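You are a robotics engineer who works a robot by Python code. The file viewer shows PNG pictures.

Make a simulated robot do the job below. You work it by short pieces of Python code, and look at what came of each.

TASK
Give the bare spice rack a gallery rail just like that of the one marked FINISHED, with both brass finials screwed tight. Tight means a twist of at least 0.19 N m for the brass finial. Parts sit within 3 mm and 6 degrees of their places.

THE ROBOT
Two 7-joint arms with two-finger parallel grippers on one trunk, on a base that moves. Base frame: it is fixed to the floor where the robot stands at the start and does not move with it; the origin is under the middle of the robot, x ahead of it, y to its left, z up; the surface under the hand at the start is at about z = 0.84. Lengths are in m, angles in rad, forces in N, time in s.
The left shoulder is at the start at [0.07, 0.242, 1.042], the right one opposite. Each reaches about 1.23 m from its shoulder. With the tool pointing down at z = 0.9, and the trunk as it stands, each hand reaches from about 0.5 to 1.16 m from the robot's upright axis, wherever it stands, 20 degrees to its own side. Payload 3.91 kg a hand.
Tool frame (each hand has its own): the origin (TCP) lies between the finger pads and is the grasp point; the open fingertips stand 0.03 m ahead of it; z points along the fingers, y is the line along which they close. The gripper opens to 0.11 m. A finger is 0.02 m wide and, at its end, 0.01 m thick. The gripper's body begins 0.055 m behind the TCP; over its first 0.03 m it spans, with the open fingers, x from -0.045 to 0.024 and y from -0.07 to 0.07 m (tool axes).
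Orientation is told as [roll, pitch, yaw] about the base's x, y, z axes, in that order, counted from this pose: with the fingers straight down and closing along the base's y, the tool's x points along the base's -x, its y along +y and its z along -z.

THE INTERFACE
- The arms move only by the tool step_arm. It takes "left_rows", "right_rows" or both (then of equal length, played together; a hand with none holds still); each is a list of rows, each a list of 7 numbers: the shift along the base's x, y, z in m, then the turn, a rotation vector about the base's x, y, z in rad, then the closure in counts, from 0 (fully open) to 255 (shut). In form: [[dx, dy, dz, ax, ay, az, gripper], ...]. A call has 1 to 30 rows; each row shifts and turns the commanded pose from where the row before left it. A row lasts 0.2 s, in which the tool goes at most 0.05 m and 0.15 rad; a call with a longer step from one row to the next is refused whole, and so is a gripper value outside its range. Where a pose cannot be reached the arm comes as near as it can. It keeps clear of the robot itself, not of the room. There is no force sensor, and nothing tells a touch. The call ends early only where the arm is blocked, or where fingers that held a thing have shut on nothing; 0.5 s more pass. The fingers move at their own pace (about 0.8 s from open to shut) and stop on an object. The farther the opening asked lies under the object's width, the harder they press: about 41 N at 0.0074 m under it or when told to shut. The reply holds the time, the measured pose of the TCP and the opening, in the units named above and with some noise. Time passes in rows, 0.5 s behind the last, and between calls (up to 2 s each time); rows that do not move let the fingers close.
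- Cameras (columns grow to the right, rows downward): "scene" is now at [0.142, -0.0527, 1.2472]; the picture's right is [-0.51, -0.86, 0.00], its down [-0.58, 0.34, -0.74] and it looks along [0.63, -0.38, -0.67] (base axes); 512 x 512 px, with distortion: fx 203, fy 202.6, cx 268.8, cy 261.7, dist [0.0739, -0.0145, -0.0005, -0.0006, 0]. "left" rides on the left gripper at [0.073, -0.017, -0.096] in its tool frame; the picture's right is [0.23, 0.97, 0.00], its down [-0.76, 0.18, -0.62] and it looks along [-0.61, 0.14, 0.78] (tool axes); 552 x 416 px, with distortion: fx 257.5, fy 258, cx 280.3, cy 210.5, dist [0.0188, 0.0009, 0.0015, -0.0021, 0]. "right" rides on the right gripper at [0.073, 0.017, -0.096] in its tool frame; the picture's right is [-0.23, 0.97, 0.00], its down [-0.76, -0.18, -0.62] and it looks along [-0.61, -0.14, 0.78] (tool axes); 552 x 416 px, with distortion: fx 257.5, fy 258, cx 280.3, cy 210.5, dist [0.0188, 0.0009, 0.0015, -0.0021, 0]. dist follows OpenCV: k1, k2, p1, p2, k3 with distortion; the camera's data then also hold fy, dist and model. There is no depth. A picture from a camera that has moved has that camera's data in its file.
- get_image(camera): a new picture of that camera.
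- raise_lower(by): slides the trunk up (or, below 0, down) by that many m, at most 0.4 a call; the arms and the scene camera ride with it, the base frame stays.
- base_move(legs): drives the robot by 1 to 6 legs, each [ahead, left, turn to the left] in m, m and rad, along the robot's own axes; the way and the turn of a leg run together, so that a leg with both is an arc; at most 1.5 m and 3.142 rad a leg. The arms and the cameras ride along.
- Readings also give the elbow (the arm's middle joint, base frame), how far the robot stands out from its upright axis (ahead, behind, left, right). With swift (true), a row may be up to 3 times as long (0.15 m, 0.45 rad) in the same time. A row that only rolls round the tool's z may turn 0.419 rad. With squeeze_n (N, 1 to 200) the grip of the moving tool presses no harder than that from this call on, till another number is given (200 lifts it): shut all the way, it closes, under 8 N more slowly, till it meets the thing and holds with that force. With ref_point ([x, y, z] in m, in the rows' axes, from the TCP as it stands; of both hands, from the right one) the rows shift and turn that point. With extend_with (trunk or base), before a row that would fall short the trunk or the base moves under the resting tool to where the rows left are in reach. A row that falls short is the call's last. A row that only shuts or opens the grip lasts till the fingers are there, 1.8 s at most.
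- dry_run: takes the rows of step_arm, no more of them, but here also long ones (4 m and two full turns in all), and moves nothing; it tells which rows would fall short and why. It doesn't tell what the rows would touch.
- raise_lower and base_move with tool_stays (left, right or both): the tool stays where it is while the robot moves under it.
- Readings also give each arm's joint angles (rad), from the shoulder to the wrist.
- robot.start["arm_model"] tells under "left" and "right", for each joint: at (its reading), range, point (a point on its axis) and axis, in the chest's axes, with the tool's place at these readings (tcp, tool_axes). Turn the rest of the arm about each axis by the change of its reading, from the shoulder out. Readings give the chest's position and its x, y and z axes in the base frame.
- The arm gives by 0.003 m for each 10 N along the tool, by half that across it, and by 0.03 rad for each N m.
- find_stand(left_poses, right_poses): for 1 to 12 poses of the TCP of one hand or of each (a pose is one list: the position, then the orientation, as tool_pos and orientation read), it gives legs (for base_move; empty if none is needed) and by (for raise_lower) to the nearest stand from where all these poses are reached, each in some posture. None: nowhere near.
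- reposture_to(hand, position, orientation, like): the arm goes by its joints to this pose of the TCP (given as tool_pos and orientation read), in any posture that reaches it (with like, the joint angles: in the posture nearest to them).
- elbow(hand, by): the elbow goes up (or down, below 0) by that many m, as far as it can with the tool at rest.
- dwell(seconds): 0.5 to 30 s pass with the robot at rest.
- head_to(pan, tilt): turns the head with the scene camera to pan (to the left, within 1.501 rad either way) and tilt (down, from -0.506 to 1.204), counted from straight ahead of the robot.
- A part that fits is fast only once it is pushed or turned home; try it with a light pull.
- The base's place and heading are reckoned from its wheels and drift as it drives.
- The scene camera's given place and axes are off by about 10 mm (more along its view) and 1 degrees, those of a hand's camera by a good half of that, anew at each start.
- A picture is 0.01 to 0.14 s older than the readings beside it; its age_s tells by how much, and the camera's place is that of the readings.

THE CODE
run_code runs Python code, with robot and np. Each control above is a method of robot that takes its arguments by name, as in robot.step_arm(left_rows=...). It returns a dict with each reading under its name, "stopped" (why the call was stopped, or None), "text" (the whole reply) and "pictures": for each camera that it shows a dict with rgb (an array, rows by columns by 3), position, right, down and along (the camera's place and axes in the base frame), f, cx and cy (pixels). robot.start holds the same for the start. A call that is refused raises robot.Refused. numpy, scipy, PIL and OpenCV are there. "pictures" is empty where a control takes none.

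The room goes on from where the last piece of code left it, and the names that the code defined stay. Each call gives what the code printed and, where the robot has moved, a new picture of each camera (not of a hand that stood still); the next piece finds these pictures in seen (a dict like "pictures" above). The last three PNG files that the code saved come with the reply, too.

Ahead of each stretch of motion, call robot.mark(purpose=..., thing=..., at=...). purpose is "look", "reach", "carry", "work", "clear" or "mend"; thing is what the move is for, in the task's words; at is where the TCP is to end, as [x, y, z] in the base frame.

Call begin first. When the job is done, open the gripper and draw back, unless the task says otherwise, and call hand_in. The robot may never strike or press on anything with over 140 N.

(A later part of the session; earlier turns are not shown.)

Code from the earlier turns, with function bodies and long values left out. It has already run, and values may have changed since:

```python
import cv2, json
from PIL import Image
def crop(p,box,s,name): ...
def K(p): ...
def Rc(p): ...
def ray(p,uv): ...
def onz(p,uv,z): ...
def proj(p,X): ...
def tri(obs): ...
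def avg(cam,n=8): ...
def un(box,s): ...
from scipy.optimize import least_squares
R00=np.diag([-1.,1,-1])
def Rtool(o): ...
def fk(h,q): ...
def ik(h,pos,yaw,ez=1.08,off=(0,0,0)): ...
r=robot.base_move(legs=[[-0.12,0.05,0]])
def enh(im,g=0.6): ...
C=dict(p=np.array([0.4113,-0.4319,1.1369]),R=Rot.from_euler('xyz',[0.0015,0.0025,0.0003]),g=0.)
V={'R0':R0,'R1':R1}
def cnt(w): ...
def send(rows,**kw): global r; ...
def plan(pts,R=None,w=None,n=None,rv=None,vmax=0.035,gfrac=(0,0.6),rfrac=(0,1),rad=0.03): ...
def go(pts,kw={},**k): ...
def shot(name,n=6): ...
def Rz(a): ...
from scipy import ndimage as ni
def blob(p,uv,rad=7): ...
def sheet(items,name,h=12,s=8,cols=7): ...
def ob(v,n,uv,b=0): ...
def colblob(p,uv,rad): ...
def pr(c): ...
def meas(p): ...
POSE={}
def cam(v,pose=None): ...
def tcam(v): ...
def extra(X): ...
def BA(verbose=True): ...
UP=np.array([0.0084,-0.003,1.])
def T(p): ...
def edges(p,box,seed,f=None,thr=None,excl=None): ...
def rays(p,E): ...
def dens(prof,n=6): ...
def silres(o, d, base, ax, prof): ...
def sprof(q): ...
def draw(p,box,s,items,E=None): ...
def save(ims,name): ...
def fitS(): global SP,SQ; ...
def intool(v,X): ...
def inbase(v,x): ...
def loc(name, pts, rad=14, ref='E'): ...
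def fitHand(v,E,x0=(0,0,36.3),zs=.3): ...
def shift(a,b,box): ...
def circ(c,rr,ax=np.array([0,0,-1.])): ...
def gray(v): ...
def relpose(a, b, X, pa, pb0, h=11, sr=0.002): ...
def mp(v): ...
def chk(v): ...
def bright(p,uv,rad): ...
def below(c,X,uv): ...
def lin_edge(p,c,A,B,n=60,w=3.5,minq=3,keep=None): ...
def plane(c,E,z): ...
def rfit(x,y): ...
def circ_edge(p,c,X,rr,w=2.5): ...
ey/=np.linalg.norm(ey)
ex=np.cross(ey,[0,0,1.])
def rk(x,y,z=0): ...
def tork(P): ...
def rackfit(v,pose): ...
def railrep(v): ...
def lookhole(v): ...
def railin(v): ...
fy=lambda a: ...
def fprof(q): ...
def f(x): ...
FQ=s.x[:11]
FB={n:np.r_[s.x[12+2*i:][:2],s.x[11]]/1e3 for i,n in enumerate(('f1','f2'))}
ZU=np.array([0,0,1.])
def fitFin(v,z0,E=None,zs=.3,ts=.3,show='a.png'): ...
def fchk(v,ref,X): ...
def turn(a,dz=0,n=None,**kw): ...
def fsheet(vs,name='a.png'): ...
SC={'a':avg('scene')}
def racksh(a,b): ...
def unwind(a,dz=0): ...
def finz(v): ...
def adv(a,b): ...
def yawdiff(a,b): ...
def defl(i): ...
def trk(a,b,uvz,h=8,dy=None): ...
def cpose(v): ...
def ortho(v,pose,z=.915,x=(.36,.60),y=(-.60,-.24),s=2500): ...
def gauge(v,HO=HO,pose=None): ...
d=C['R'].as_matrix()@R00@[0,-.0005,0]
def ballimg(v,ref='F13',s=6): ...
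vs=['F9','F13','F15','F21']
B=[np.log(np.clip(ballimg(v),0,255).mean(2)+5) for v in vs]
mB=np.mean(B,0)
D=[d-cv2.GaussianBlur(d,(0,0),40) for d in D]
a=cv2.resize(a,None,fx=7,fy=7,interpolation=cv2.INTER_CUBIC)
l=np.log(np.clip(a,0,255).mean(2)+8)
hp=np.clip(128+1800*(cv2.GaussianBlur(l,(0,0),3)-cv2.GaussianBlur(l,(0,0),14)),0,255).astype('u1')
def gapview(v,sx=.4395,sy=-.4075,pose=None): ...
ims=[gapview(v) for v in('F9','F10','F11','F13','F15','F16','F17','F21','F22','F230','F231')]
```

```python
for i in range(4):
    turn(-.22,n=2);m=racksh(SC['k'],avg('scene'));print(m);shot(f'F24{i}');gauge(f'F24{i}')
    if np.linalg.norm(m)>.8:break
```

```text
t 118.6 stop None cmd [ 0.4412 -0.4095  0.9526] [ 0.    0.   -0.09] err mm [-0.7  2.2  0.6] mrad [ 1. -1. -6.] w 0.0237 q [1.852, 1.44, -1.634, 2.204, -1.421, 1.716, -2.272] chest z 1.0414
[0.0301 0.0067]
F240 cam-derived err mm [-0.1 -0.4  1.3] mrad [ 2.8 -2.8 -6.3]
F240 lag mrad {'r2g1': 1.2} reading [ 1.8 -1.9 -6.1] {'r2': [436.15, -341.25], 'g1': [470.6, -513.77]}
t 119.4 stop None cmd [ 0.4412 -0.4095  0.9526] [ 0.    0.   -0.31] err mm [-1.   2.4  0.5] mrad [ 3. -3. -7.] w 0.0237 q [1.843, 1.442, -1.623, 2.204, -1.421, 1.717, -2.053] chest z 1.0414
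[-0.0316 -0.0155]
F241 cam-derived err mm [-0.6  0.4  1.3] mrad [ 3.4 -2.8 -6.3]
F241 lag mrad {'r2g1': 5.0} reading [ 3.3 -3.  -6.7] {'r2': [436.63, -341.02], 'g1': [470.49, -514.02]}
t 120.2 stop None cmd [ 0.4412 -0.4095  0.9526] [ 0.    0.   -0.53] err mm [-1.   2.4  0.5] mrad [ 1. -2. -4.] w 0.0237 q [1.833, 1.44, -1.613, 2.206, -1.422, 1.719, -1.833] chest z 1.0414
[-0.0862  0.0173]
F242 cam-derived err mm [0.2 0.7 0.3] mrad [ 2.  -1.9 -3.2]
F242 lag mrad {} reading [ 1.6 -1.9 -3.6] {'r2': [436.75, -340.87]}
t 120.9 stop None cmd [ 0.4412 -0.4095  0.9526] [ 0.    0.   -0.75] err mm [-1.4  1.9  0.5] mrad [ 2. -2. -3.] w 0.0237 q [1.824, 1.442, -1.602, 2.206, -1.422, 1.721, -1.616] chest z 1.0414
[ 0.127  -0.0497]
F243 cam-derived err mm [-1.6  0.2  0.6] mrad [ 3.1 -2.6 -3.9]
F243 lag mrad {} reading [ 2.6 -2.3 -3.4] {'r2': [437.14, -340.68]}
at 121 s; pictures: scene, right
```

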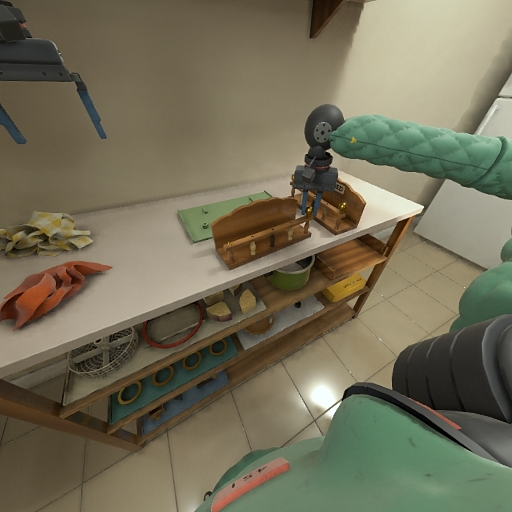

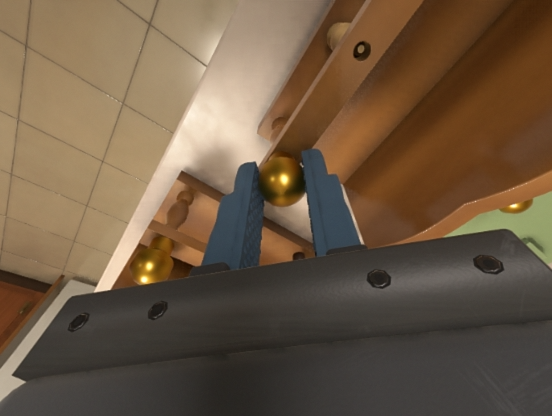

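```python
turn(-1.8,squeeze_n=22);m=racksh(SC['k'],avg('scene'));print(m);shot('F25',10);gauge('F25')
if np.linalg.norm(m)<.8:
    send([[0,0,0,0,0,0,255],[0,0,0,0,0,-.05,255],[0,0,0,0,0,-.05,255],[0,0,0,0,0,-.03,255]],squeeze_n=200)
    m=racksh(SC['k'],avg('scene'));print(m);shot('F26',10);gauge('F26')
    ims=[gapview(v) for v in('F16','F25','F17','F26')];save(ims,'a.png')
    for a,b in(('F16','F25'),('F17','F26')):
        s1=shift(a,b,(268,172,296,200));s2=shift(a,b,(268,115,312,147));print(s1,s2,s2[1]/.66-s1[1]/1.12);yawdiff(a,b)
    save([draw(tcam(v),(245,110,320,212),8,[]) for v in('F17','F26')],'b.png')
```

```text
t 122.2 stop None cmd [ 0.4412 -0.4095  0.9526] [ 0.    0.   -2.55] err mm [-1.2  2.5  0.3] mrad [1. 2. 5.] w 0.0244 q [1.855, 1.44, -1.637, 2.203, -1.417, 1.717, 0.176] chest z 1.0413
[-0.2508 -0.1518]
F25 cam-derived err mm [-1.3  1.2  0.8] mrad [3.6 1.2 5.9]
F25 lag mrad {'r2g1': 18.6} reading [2.4 1.6 5.4] {'r2': [438.79, -341.06], 'g1': [470.32, -514.62]}
t 123.3 stop None cmd [ 0.4412 -0.4095  0.9526] [ 0.    0.   -2.68] err mm [-1.2  2.1  0.3] mrad [4. 3. 9.] w 0.0239 q [1.848, 1.44, -1.63, 2.203, -1.415, 1.719, 0.304] chest z 1.0413
[-0.3356 -0.6697]
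F26 cam-derived err mm [-0.9  1.9 -0.1] mrad [2.6 1.9 7.3]
F26 lag mrad {'r2r3': -51.9, 'r2g1': 23.7, 'r3g1': 3.1} reading [3.3 2.5 8.2] {'r2': [439.1, -341.06], 'r3': [433.09, -273.74], 'g1': [469.75, -514.8]}
F16 side 1.0 centre to near rail edge (array([9.51, 0.29]), 50, 0.012) tan 0.51
Traceback (most recent call last):
  File "code75", line 6, in <module>
    ims=[gapview(v) for v in('F16','F25','F17','F26')];save(ims,'a.png')
         ~~~~~~~^^^
  File "code73", line 11, in gapview
    E2=lin_edge(p,c,A+din*ey*.035,A+din*ey*.11,50,w=2.2,minq=1);P=plane(c,E2,.915);q=rfit((P-cen)@ey,(P-cen)@ex)
                                                                  ~~~~~^^^^^^^^^^^
  File "code44", line 15, in plane
    o,d=rays(c,E);return o+d*((z-o[2])/d[:,2])[:,None]
        ~~~~^^^^^
  File "code17", line 17, in rays
    n=cv2.undistortPoints(np.array(E,float).reshape(-1,1,2),K(p),np.array(p['dist']))[:,0];d=np.c_[n,np.ones(len(n))]@Rc(p).T
      ~~~~~~~~~~~~~~~~~~~^^^^^^^^^^^^^^^^^^^^^^^^^^^^^^^^^^^^^^^^^^^^^^^^^^^^^^^^^^^^
cv2.error: OpenCV(4.12.0) /io/opencv/modules/calib3d/src/undistort.dispatch.cpp:347: error: (-215:Assertion failed) CV_IS_MAT(_src) && CV_IS_MAT(_dst) && (_src->rows == 1 || _src->cols == 1) && (_dst->rows == 1 || _dst->cols == 1) && _src->cols + _src->rows - 1 == _dst->rows + _dst->cols - 1 && (CV_MAT_TYPE(_src->type) == CV_32FC2 || CV_MAT_TYPE(_src->type) == CV_64FC2) && (CV_MAT_TYPE(_dst->type) == CV_32FC2 || CV_MAT_TYPE(_dst->type) == CV_64FC2) in function 'cvUndistortPointsInternal'
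at 123 s; pictures: scene, right
```

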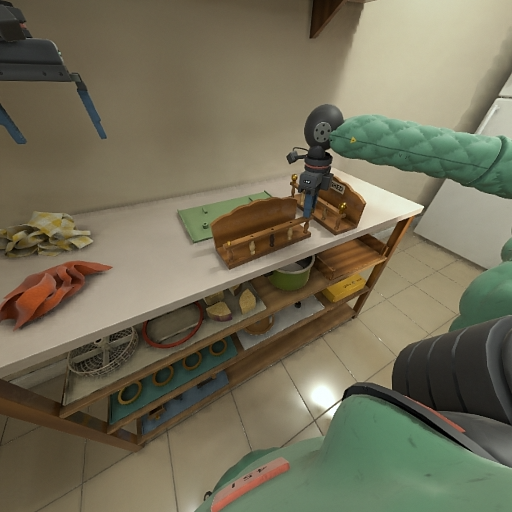

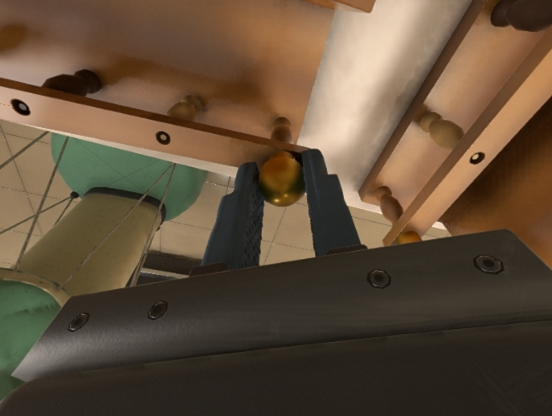

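```python
def lagpose(v,l): q=cpose(v);return (q[0],Rz(l)*q[1])
gauge('F25',pose=lagpose('F25',.017));gauge('F26',pose=lagpose('F26',.02))
for a,b in(('F16','F25'),('F17','F26')):
    s1=shift(a,b,(268,172,296,200));s2=shift(a,b,(268,115,312,147));print(s1,s2,s2[1]/.66-s1[1]/1.12);yawdiff(a,b)
ims=[gapview(v,pose=lagpose(v,l)) for v,l in(('F16',-.002),('F25',.014),('F17',0),('F26',.014))]
save([draw(tcam(v),(245,110,320,212),8,[]) for v in('F17','F26')],'b.png')
```

```text
F25 lag mrad {'r2g1': 3.7} reading [2.4 1.6 5.4] {'r2': [438.0, -340.88], 'g1': [472.13, -514.07]}
F26 lag mrad {'r2r3': 4.4, 'r2g1': 11.3, 'r3g1': 9.3} reading [3.3 2.5 8.2] {'r2': [439.05, -341.05], 'r3': [436.87, -274.5], 'g1': [471.78, -514.02]}
[-0.2829 -0.5815] [ 0.0916 -0.081 ] 0.39648369793251986
hand yaw change mrad 17.92 shift [-0.27  0.16] n 47 res 1.72
[-0.1356 -0.9651] [0.1812 0.3361] 1.3709770136581354
hand yaw change mrad 19.49 shift [-0.49 -0.1 ] n 55 res 2.07
F16 side 1.0 centre to near rail edge (array([ 9.43, -9.06]), 50, 0.021) tan 0.5
F25 side 1.0 centre to near rail edge (array([ 8.7 , -4.89]), 50, 0.018) tan 0.5
F17 side 1.0 centre to near rail edge (array([ 9.52, -9.65]), 50, 0.038) tan 0.52
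F26 side 1.0 centre to near rail edge (array([ 10.12, -19.83]), 18, 0.075) tan 0.53
at 123 s; pictures: b.png
```

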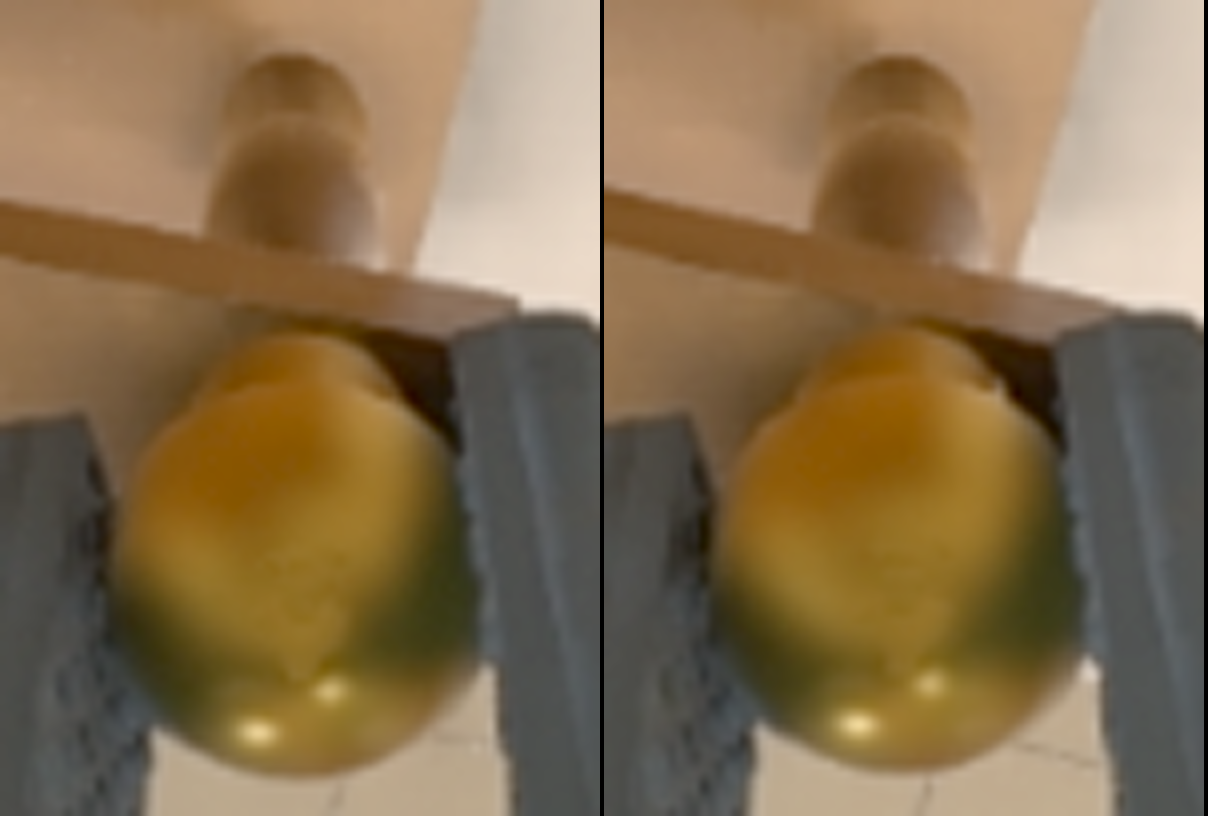

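```python
SC['l']=avg('scene')
turn(-.05,n=2);SC['m']=avg('scene');print(racksh(SC['l'],SC['m']),racksh(SC['k'],SC['m']));shot('F27',10)
save([ortho(v,cpose(v),s=1800) for v in('F17','F26','F27')],'a.png')
```

```text
t 123.9 stop None cmd [ 0.4412 -0.4095  0.9526] [ 0.    0.   -2.73] err mm [-0.9  2.3  0.3] mrad [ 4.  4. 10.] w 0.0239 q [1.847, 1.44, -1.628, 2.201, -1.415, 1.719, 0.353] chest z 1.0413
[-0.637  -1.5274] [-0.9048 -2.3103]
F27 cam-derived err mm [-1.8  0.9  1.5] mrad [4.  2.7 6.5]
at 124 s; pictures: scene, a.png
```

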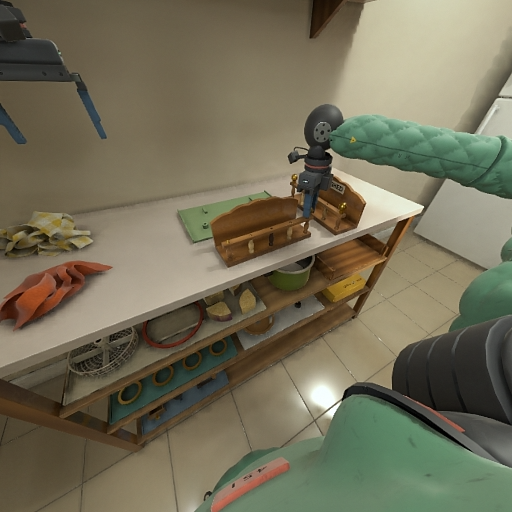

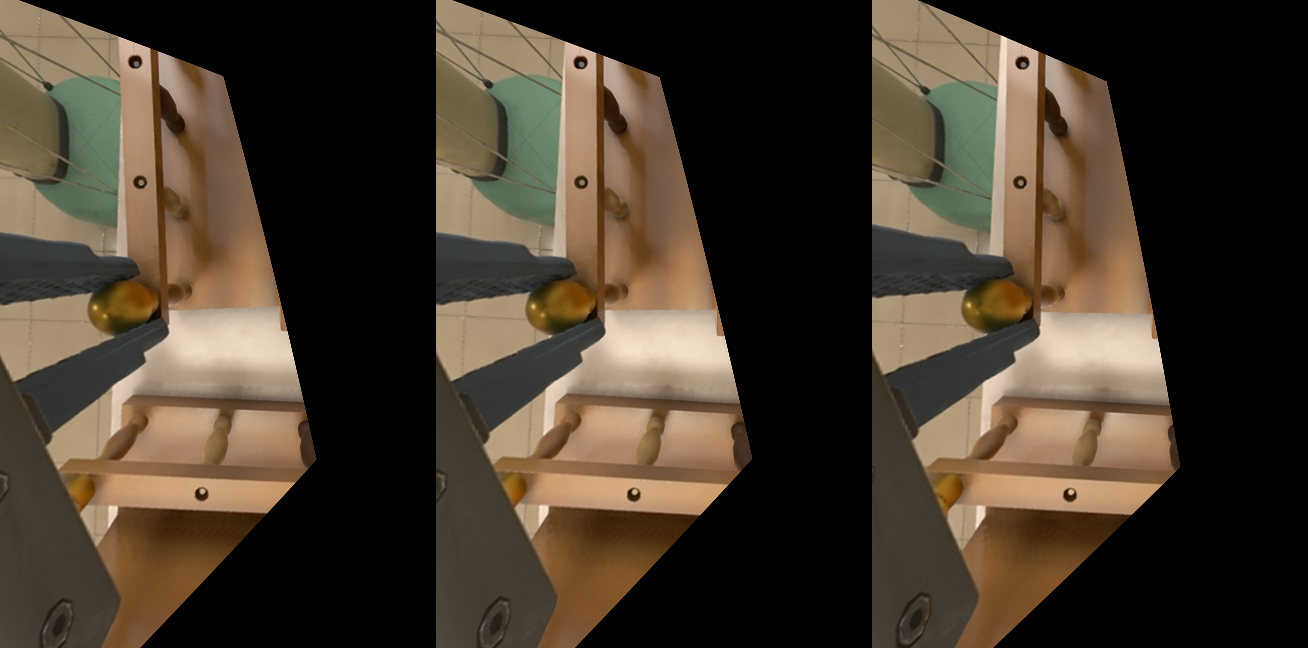

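```python
robot.mark(purpose="clear",thing="brass finial",at=[0.44,-0.407,0.953])
send([[0,0,0,0,0,0,cnt(.046)]]);shot('F27o',10);yawdiff('F27','F27o')
g=np.r_[FB['f2'][:2],0.888]
robot.mark(purpose="reach",thing="second brass finial",at=[float(v) for v in g])
g=g+[.0001,-.0019,-.002]
go([[C['p'][0],C['p'][1],1.035],[g[0],g[1],1.035],g],rv=[0,0,3.03],n=29,rad=0.06,rfrac=(0,.97))
p=shot('G1');POSE['G1']=mp('G1')
print(intool('G1',FB['f2']));xf=fitFin('G1',intool('G1',FB['f2'])[2]*1e3)
s=avg('scene');crop(s,(205,185,365,275),8,'b.png')
```

```text
t 124.5 stop None cmd [ 0.4412 -0.4095  0.9526] [ 0.    0.   -2.73] err mm [-1.9  1.4  1.3] mrad [ 6.  5. -0.] w 0.0457 q [1.847, 1.442, -1.628, 2.203, -1.414, 1.719, 0.361] chest z 1.0413
F27o cam-derived err mm [-2.7  1.6  1.5] mrad [ 5.9  3.4 -0.1]
hand yaw change mrad -12.19 shift [0.57 0.28] n 52 res 1.29
t 130.4 stop None cmd [ 0.6393 -0.3473  0.886 ] [0.  0.  0.3] err mm [-1.5  1.5  1.4] mrad [-1. -6. -2.] w 0.0457 q [1.676, 1.086, -1.621, 1.827, -1.525, 1.588, -2.7] chest z 1.0418
G1 cam-derived err mm [-0.1  2.1  2. ] mrad [ 1.5 -5.4 -1.3]
[-0.0005 -0.      0.0402]
G1 [-0.6832  0.401  40.2341  0.0197 -0.0009] 37.50173545826188 87
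at 130 s; pictures: scene, right, a.png, b.png
```

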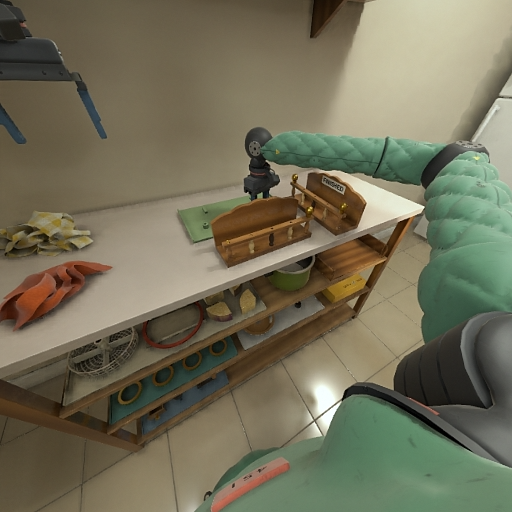

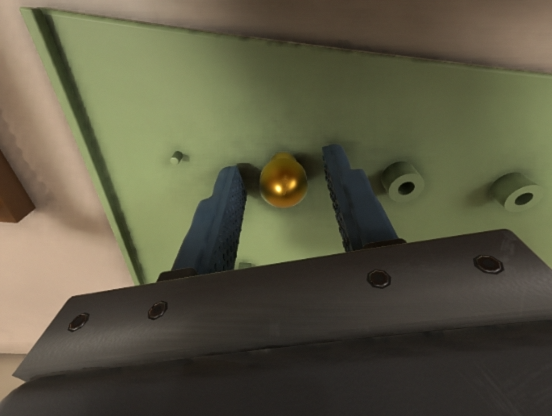

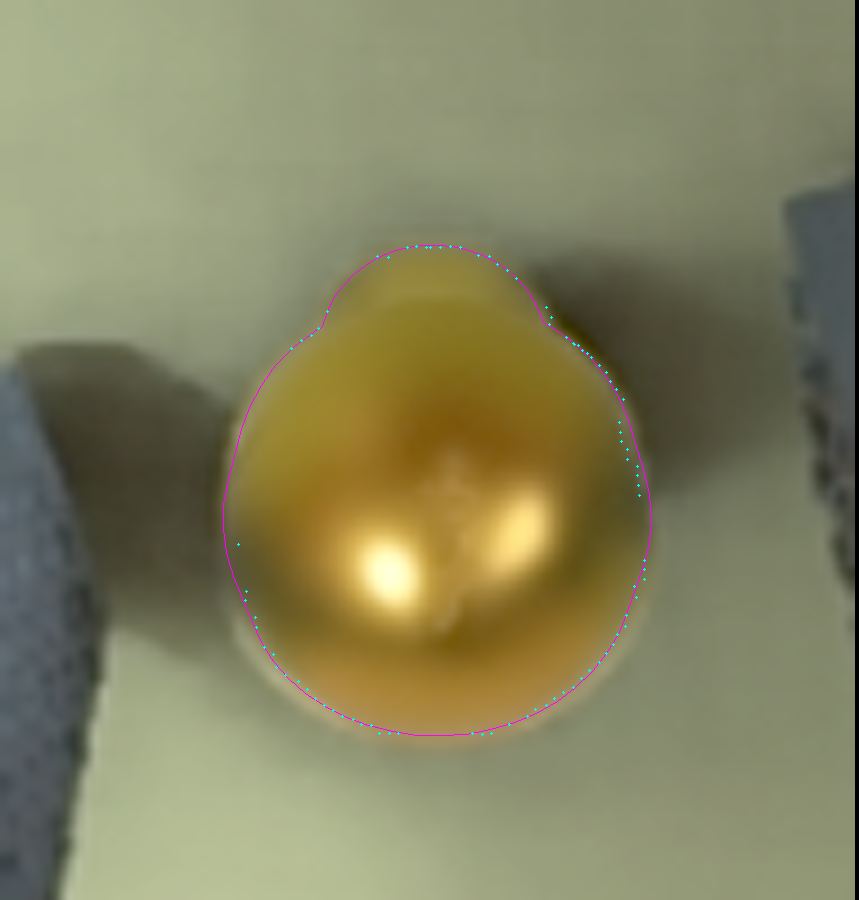

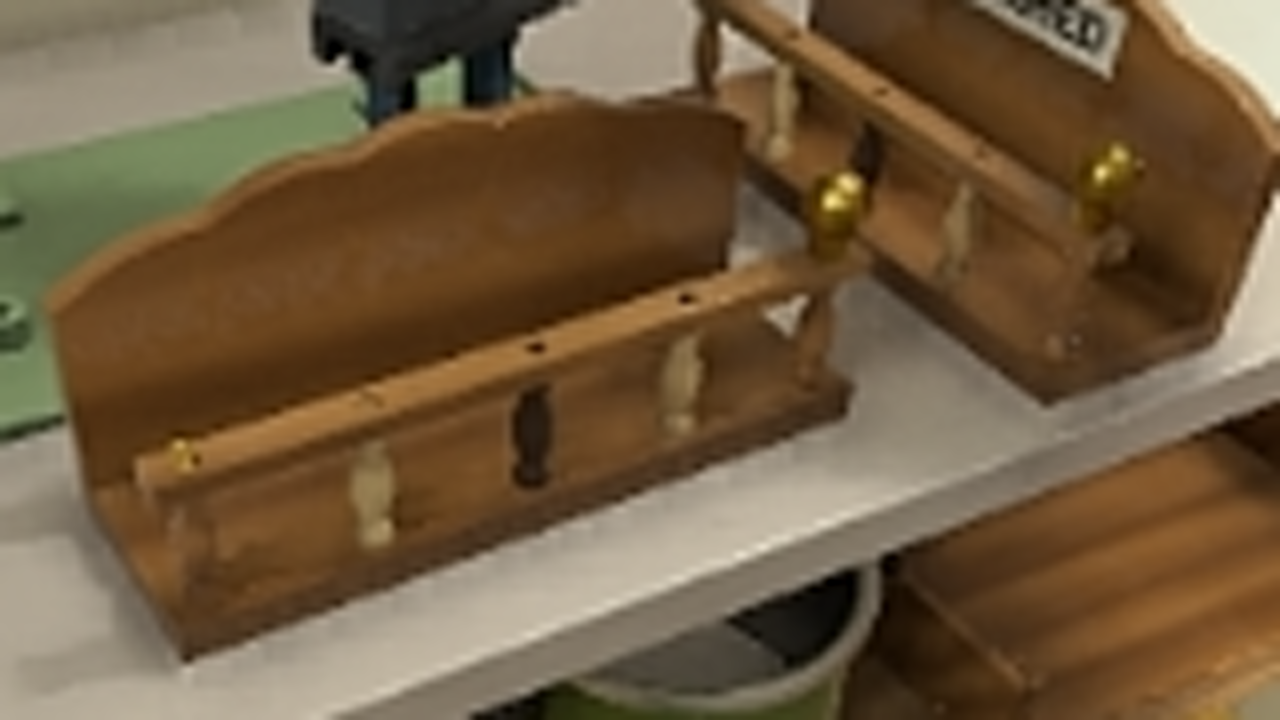

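```python
d=C['R'].as_matrix()@R00@[-.0006,.0004,0]
send([list(d)+[0,0,0,cnt(.036)],[0,0,0,0,0,0,255]],squeeze_n=40)
p=shot('G2')
E=edges(V['G2'],(250,135,315,210),(282,168),f=fy,thr=.48);E=E[(E[:,1]<163)|(E[:,1]>199)]
xf=fitFin('G2',40.2,E,zs=.1,ts=1,show='b.png');fin=xf[:3]/1e3
assert .022<r['right_width']<.026
st=np.array([.4385,-.138,.9255])
robot.mark(purpose="carry",thing="second brass finial",at=[float(st[0]),float(st[1]),0.958])
g=np.r_[st[:2],0.9875]-[-.0015,.0018,.002]
go([[C['p'][0],C['p'][1],1.045],[g[0],g[1],1.045],g],R=Rz(1.05),vmax=0.04,rad=0.06,rfrac=(.2,.95))
p=shot('G3',8);POSE['G3']=mp('G3')
save([draw(cam('G3'),(245,120,325,215),10,[(st,UP,[(0,2.3)]),(inbase('G3',fin),ZU,fprof(FQ))]),draw(cam('G3'),(266,128,298,160),18,[])],'a.png')
```

```text
t 131.5 stop None cmd [ 0.6398 -0.3467  0.886 ] [0.  0.  0.3] err mm [-1.6  2.8  1.7] mrad [ 3. -3.  1.] w 0.0238 q [1.674, 1.082, -1.621, 1.824, -1.522, 1.588, -2.7] chest z 1.0418
G2 cam-derived err mm [-1.8  2.5  1.3] mrad [ 3.9 -2.9 -1.9]
G2 [-0.023  -0.0542 40.197  -0.1046 -0.3096] 17.48068006729461 48
t 135.1 stop None cmd [ 0.44   -0.1398  0.9855] [0.   0.   1.05] err mm [-1.1  1.3  0.9] mrad [ 0. -1. -4.] w 0.0238 q [1.796, 0.953, -1.497, 2.281, -1.312, 1.677, -2.841] chest z 1.0399
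G3 cam-derived err mm [0.1 1.3 2.2] mrad [-0.9  0.9 -3.3]
at 135 s; pictures: scene, right, b.png, a.png
```

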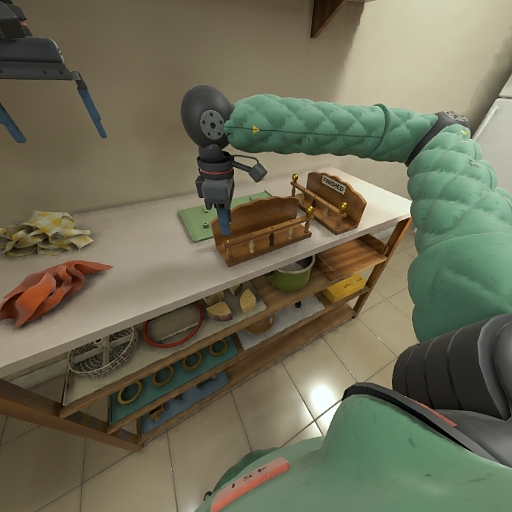

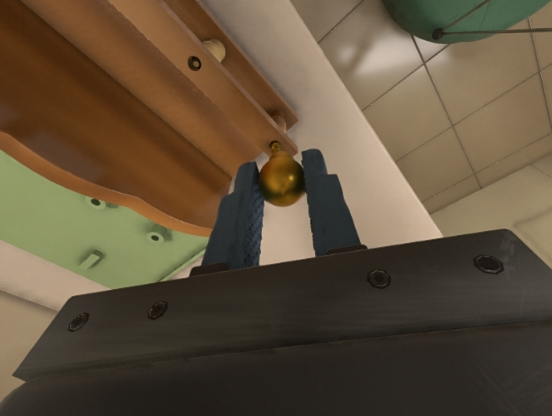

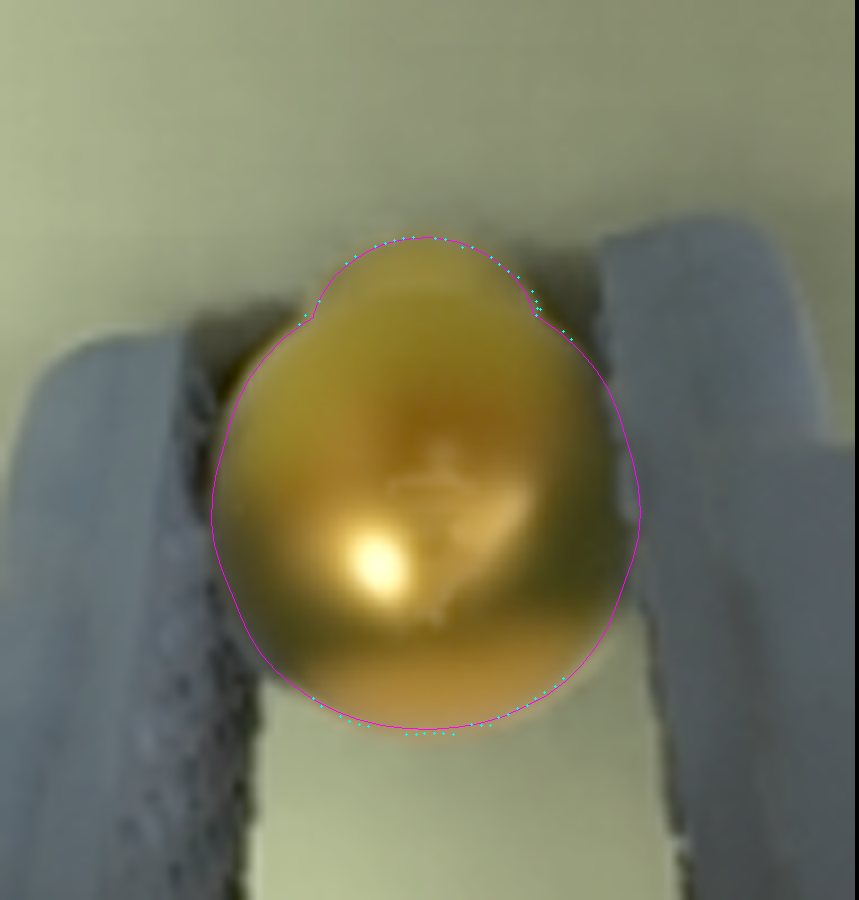

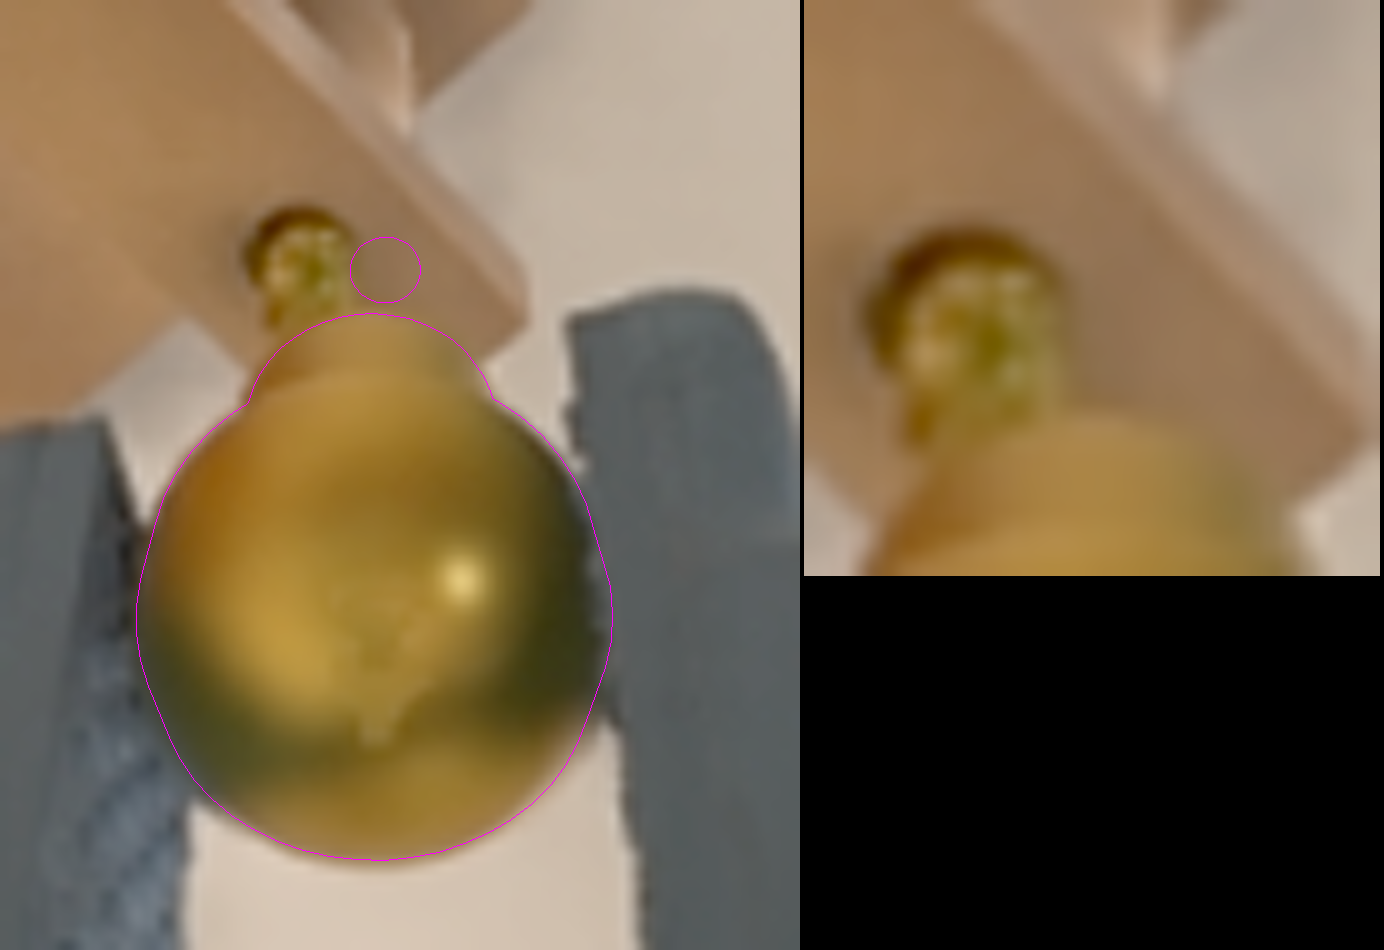

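```python
c=cam('G3');u=un((266,128),18)
a=onz(c,u(181,340),.915);b=onz(c,u(182,452),.9255);print(a,b)
hh=circ_edge(V['G3'],c,onz(c,u(165,322),.915),.00375,1.2);h4=circ_edge(V['G3'],c,onz(c,(194.5,63),.915),.00375,1.5);print(hh,h4,np.linalg.norm(hh[:2]-h4[:2]))
st=np.r_[a[:2],.9255]
save([draw(c,(262,110,298,160),14,it) for it in([],[(np.r_[st[:2],.915],ZU,[(0,3),(9.7,3),(10.5,2.3)]),(np.r_[hh[:2]/1e3,.915],ZU,[(0,3.8)]),(np.r_[st[:2],.855],ZU,sprof(SQ)[:6])])],'a.png')
```

```text
[ 0.4454 -0.138   0.915 ] [ 0.4451 -0.1382  0.9255]
[ 445.41 -138.72    4.13] [ 444.6  -206.43    3.75] 67.71484475356937
at 135 s; pictures: a.png
```

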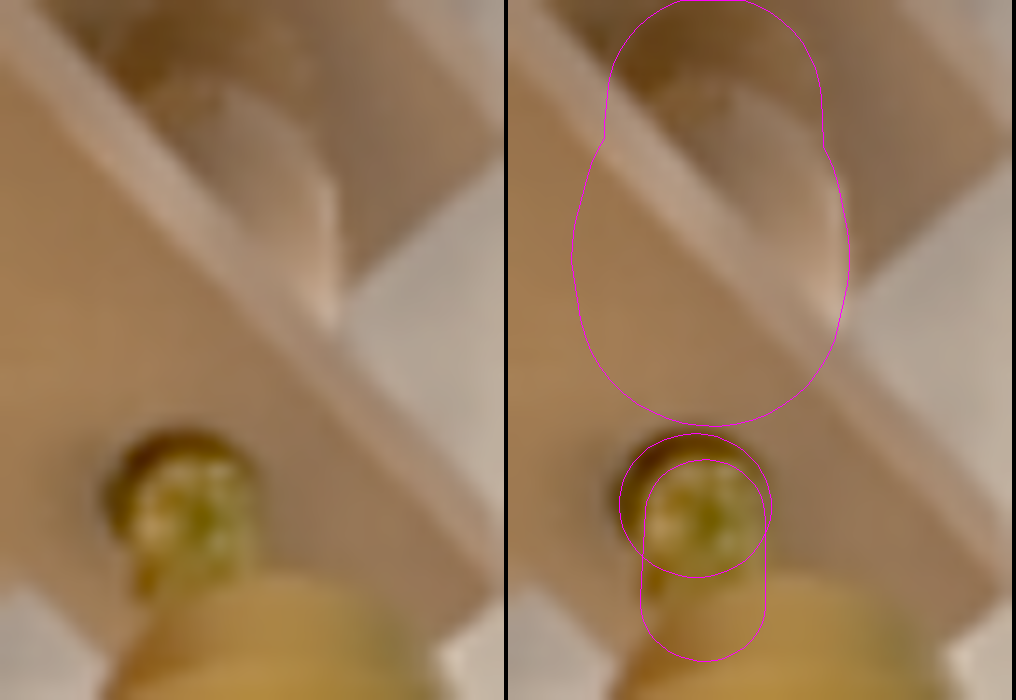

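```python
st=np.array([.4453,-.1382,.9258]);d=st-inbase('G3',fin);print(d)
XL=[onz(c,(194.5,63),.915),onz(c,(298.5,120.5),.855),onz(c,(96,202),.862),onz(c,(156,237.5),.862),onz(c,(216,49),.885),onz(c,(89,263),.858)]
go([C['p']+d*[1,1,.6],C['p']+d+[0,0,.002]],n=5,rad=.005)
fchk('G4','G3',XL)
```

```text
[ 0.0057  0.0003 -0.0211]
t 136.6 stop None cmd [ 0.4457 -0.1395  0.9664] [0.   0.   1.05] err mm [-1.5 -0.   1.9] mrad [ 0. -1. -4.] w 0.0238 q [1.766, 0.955, -1.51, 2.283, -1.349, 1.662, -2.847] chest z 1.0399
G4 cam-derived err mm [-2.2  1.8  0.9] mrad [-1.   2.2 -4. ]
Traceback (most recent call last):
  File "code81", line 5, in <module>
    fchk('G4','G3',XL)
    ~~~~^^^^^^^^^^^^^^
  File "code52", line 6, in fchk
    shot(v);NOCMD.add(v);POSE[v]=relpose(ref,v,X,POSE[ref],mp(v),h=8);print('stud - finial base (mm)',((st-inbase(v,fin))*1e3).round(2))
                                 ~~~~~~~^^^^^^^^^^^^^^^^^^^^^^^^^^^^^
  File "code33", line 14, in relpose
    w=np.array([[1,0,8],[0,1,8]],'f4');cc,w=cv2.findTransformECC(gray(a)[c[1]-h:c[1]+h+1,c[0]-h:c[0]+h+1].copy(),Ib,w,cv2.MOTION_TRANSLATION,(3,100,1e-6),None,3)
                                            ~~~~~~~~~~~~~~~~~~~~^^^^^^^^^^^^^^^^^^^^^^^^^^^^^^^^^^^^^^^^^^^^^^^^^^^^^^^^^^^^^^^^^^^^^^^^^^^^^^^^^^^^^^^^^^^^^^^^^
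cv2.error: OpenCV(4.12.0) /io/opencv/modules/video/src/ecc.cpp:574: error: (-7:Iterations do not converge) NaN encountered. in function 'findTransformECC'
at 137 s; pictures: scene, right
```

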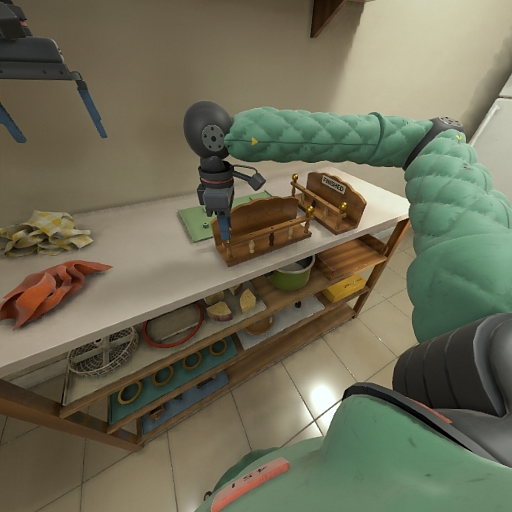

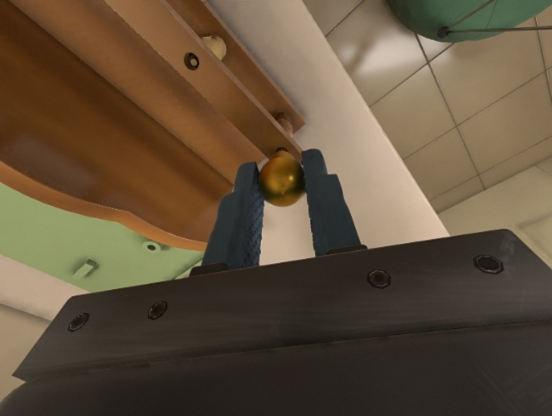

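```python
XL=[XL[i] for i in(0,1,4,5)]
POSE['G4']=relpose('G3','G4',XL,POSE['G3'],mp('G4'),h=8);print(((st-inbase('G4',fin))*1e3).round(2))
c=cam('G4');print(circ_edge(V['G4'],c,np.r_[h4[:2]/1e3,.915],.00375,1.5),h4)
save([draw(c,(262,130,302,175),14,it) for it in([],[(np.r_[hh[:2]/1e3,.915],ZU,[(0,4.0)]),(inbase('G4',fin),POSE['G4'][1].apply(ZU),fprof(FQ))])],'a.png')
```

```text
G4 [ 1.62 -0.11 -0.18  2.25  0.06 -0.55] [-0.14 -0.05 -0.   -0.04  0.57  0.13 -0.01 -0.  ]
[-0.25  0.41 -1.64]
[ 444.64 -206.44    3.8 ] [ 444.6  -206.43    3.75]
at 137 s; pictures: a.png
```

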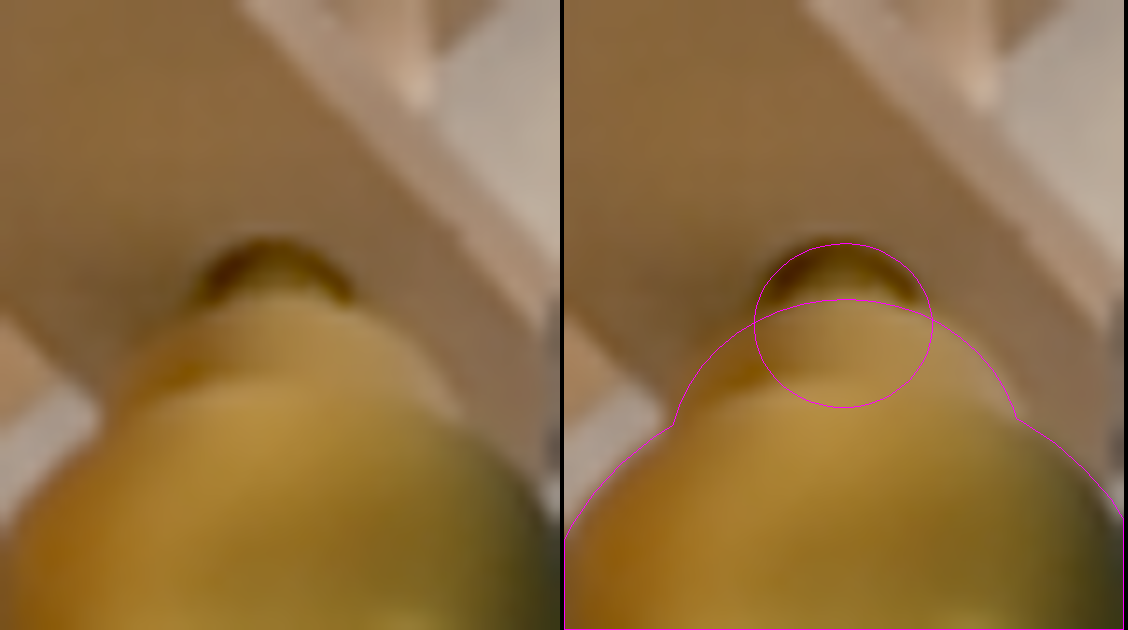

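```python
send([[0,.0002,-.0012,0,0,0,255],[0,0,-.002,0,0,0,255],[0,0,-.002,0,0,0,255]])
shot('G5');e=mp('G5')[0][2]-C['p'][2];print(e)
if e<.0028:
    robot.mark(purpose="work",thing="second brass finial",at=[float(st[0]),float(st[1]),0.954])
    send([[0,0,-.0018,0,0,0,255]]*3)
    fchk('G6','G4',XL[:3])
```

```text
t 137.6 stop None cmd [ 0.4457 -0.1393  0.9612] [0.   0.   1.05] err mm [-0.4  0.9  1.7] mrad [ 0.  4. -3.] w 0.0238 q [1.766, 0.955, -1.524, 2.285, -1.358, 1.651, -2.847] chest z 1.0409
G5 cam-derived err mm [-1.2  1.7  1.9] mrad [-0.6  1.2 -5.8]
0.0017572020288963985
t 138.3 stop None cmd [ 0.4457 -0.1393  0.9558] [0.   0.   1.05] err mm [-2.1  3.3  1.8] mrad [-0. -1. -3.] w 0.0238 q [1.759, 0.955, -1.525, 2.286, -1.367, 1.646, -2.847] chest z 1.0407
G6 cam-derived err mm [-0.8  1.9  3. ] mrad [ 1.1  1.  -4.8]
Traceback (most recent call last):
  File "code83", line 7, in <module>
    fchk('G6','G4',XL[:3])
    ~~~~^^^^^^^^^^^^^^^^^^
  File "code52", line 6, in fchk
    shot(v);NOCMD.add(v);POSE[v]=relpose(ref,v,X,POSE[ref],mp(v),h=8);print('stud - finial base (mm)',((st-inbase(v,fin))*1e3).round(2))
                                 ~~~~~~~^^^^^^^^^^^^^^^^^^^^^^^^^^^^^
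  File "code33", line 14, in relpose
    w=np.array([[1,0,8],[0,1,8]],'f4');cc,w=cv2.findTransformECC(gray(a)[c[1]-h:c[1]+h+1,c[0]-h:c[0]+h+1].copy(),Ib,w,cv2.MOTION_TRANSLATION,(3,100,1e-6),None,3)
                                            ~~~~~~~~~~~~~~~~~~~~^^^^^^^^^^^^^^^^^^^^^^^^^^^^^^^^^^^^^^^^^^^^^^^^^^^^^^^^^^^^^^^^^^^^^^^^^^^^^^^^^^^^^^^^^^^^^^^^^
cv2.error: OpenCV(4.12.0) /io/opencv/modules/video/src/ecc.cpp:589: error: (-7:Iterations do not converge) The algorithm stopped before its convergence. The correlation is going to be minimized. Images may be uncorrelated or non-overlapped in function 'findTransformECC'
at 138 s; pictures: scene, right
```

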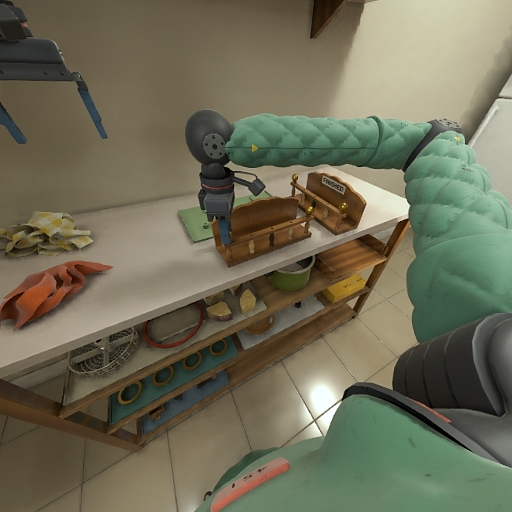

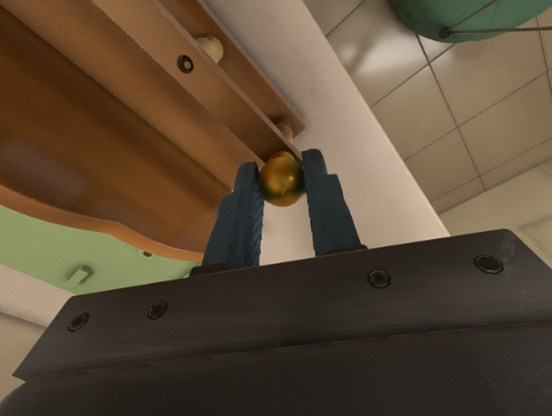

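```python
sl=shift('G4','G6',(268,172,298,200));print('slip',sl);assert np.abs(sl).max()<1
SC['n']=avg('scene')
def racksh(a,b):
    V['_a']=a;V['_b']=b;o=shift('_a','_b',(282,205,318,245))-shift('_a','_b',(325,175,370,235));del V['_a'],V['_b'];return o
send([[0,0,-.001,0,0,-.2,255]]+[[0,0,-.0009/14,0,0,-5.55/14,255]]*14,squeeze_n=22)
shot('G7');print(racksh(SC['n'],avg('scene')))
unwind(5.75,dz=.0007);shot('G8',10)
save([draw(tcam(v),(245,110,320,212),8,[]) for v in('G6','G8')],'a.png')
def adv2(a,b):
    s1=shift(a,b,(268,172,298,200));s2=shift(a,b,(262,116,304,146));print('ball',s1,'rack',s2,'adv',s2[1]/.66-s1[1]/1.12)
adv2('G6','G8')
```

```text
slip [-0.0553  0.1068]
t 141.7 stop None cmd [ 0.4457 -0.1393  0.9539] [0.     0.     1.5832] err mm [-1.2  2.2  4. ] mrad [ 5. -2. -7.] w 0.0242 q [2.066, 0.932, -1.878, 2.286, -1.297, 1.452, 2.857] chest z 1.0409
G7 cam-derived err mm [-1.3  1.8  2.7] mrad [ 3.5 -1.1 -5.8]
[ 0.0132 -0.0316]
t 145.8 stop None cmd [ 0.4457 -0.1393  0.9546] [0.   0.   1.05] err mm [-1.6  2.   1.4] mrad [ 3. -1.  0.] w 0.037 q [1.751, 0.956, -1.525, 2.288, -1.375, 1.642, -2.85] chest z 1.0434
G8 cam-derived err mm [-0.8  2.5  0.1] mrad [ 2.9  2.2 -1.5]
ball [1.5471 0.0826] rack [0.3386 1.8571] adv 2.740053284219849
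at 146 s; pictures: scene, right, a.png
```

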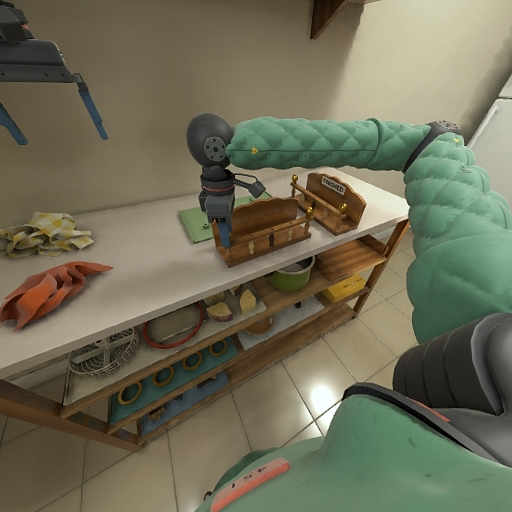

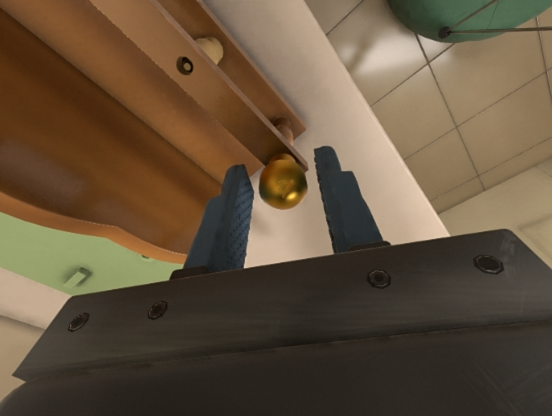

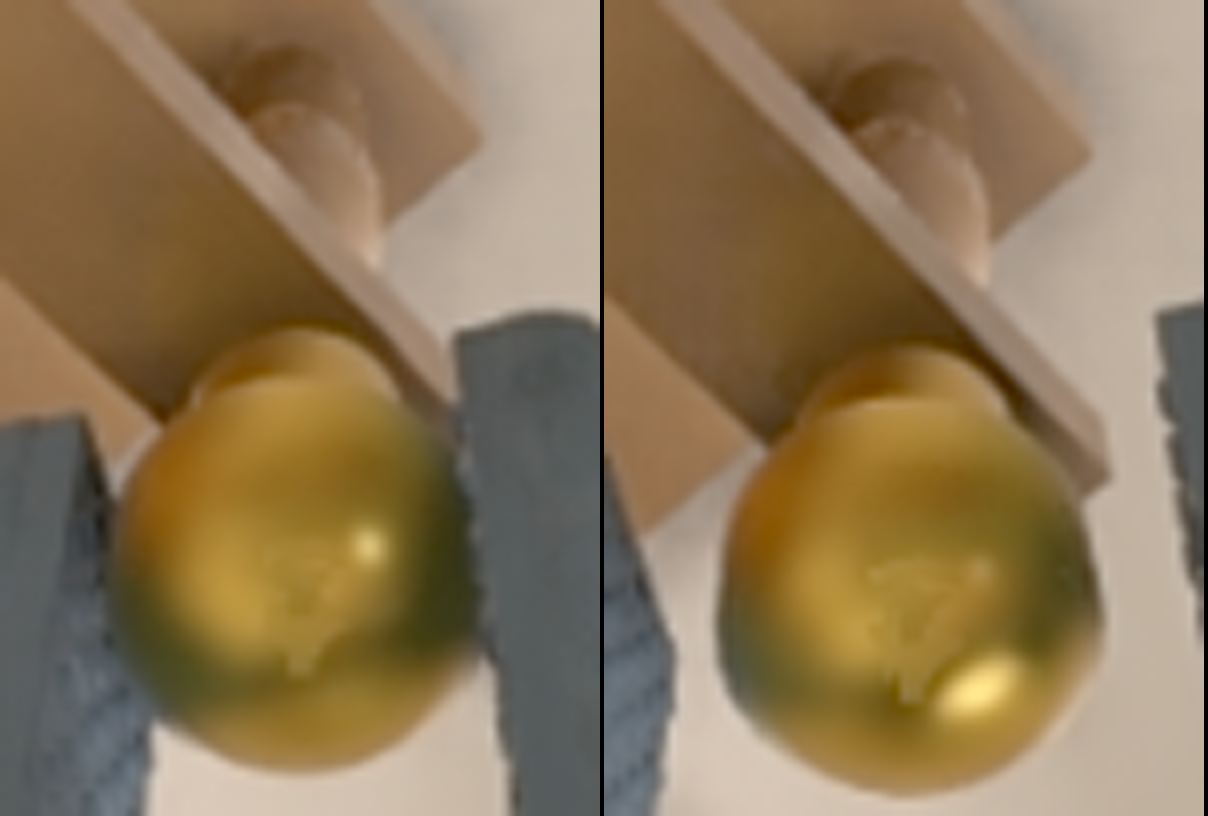

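```python
def stroke(a=5.75,dz=-.0008):
    send([[0,0,0,0,0,0,255]]+[[0,0,dz/15,0,0,-a/15,255]]*15,squeeze_n=20)
stroke();shot('G9');m=racksh(SC['n'],avg('scene'));print(m)
unwind(5.75,dz=.0002);shot('G10',10);adv2('G8','G10');adv2('G7','G9')
save([draw(tcam(v),(245,110,320,212),8,[]) for v in('G8','G10')],'a.png')
```

```text
t 150.2 stop None cmd [ 0.4457 -0.1393  0.9538] [0.     0.     1.5832] err mm [-1.7  2.2  1.7] mrad [ 5. -2. -3.] w 0.024 q [2.049, 0.935, -1.864, 2.286, -1.304, 1.457, 2.857] chest z 1.0409
G9 cam-derived err mm [-1.1  2.6  1.6] mrad [ 4.8 -3.2 -4.4]
[0.0494 0.0042]
t 154.3 stop None cmd [ 0.4457 -0.1393  0.954 ] [0.   0.   1.05] err mm [-1.1  0.7 -0.3] mrad [ 4. -3.  3.] w 0.0372 q [1.749, 0.958, -1.524, 2.29, -1.379, 1.642, -2.852] chest z 1.0418
G10 cam-derived err mm [-0.5  1.  -0.5] mrad [ 2.2 -1.6 -0.6]
ball [1.1678 2.0255] rack [0.9933 1.758 ] adv 0.8552002184318777
ball [0.1514 1.12  ] rack [0.1736 0.9336] adv 0.41458451902711557
at 154 s; pictures: scene, a.png
```

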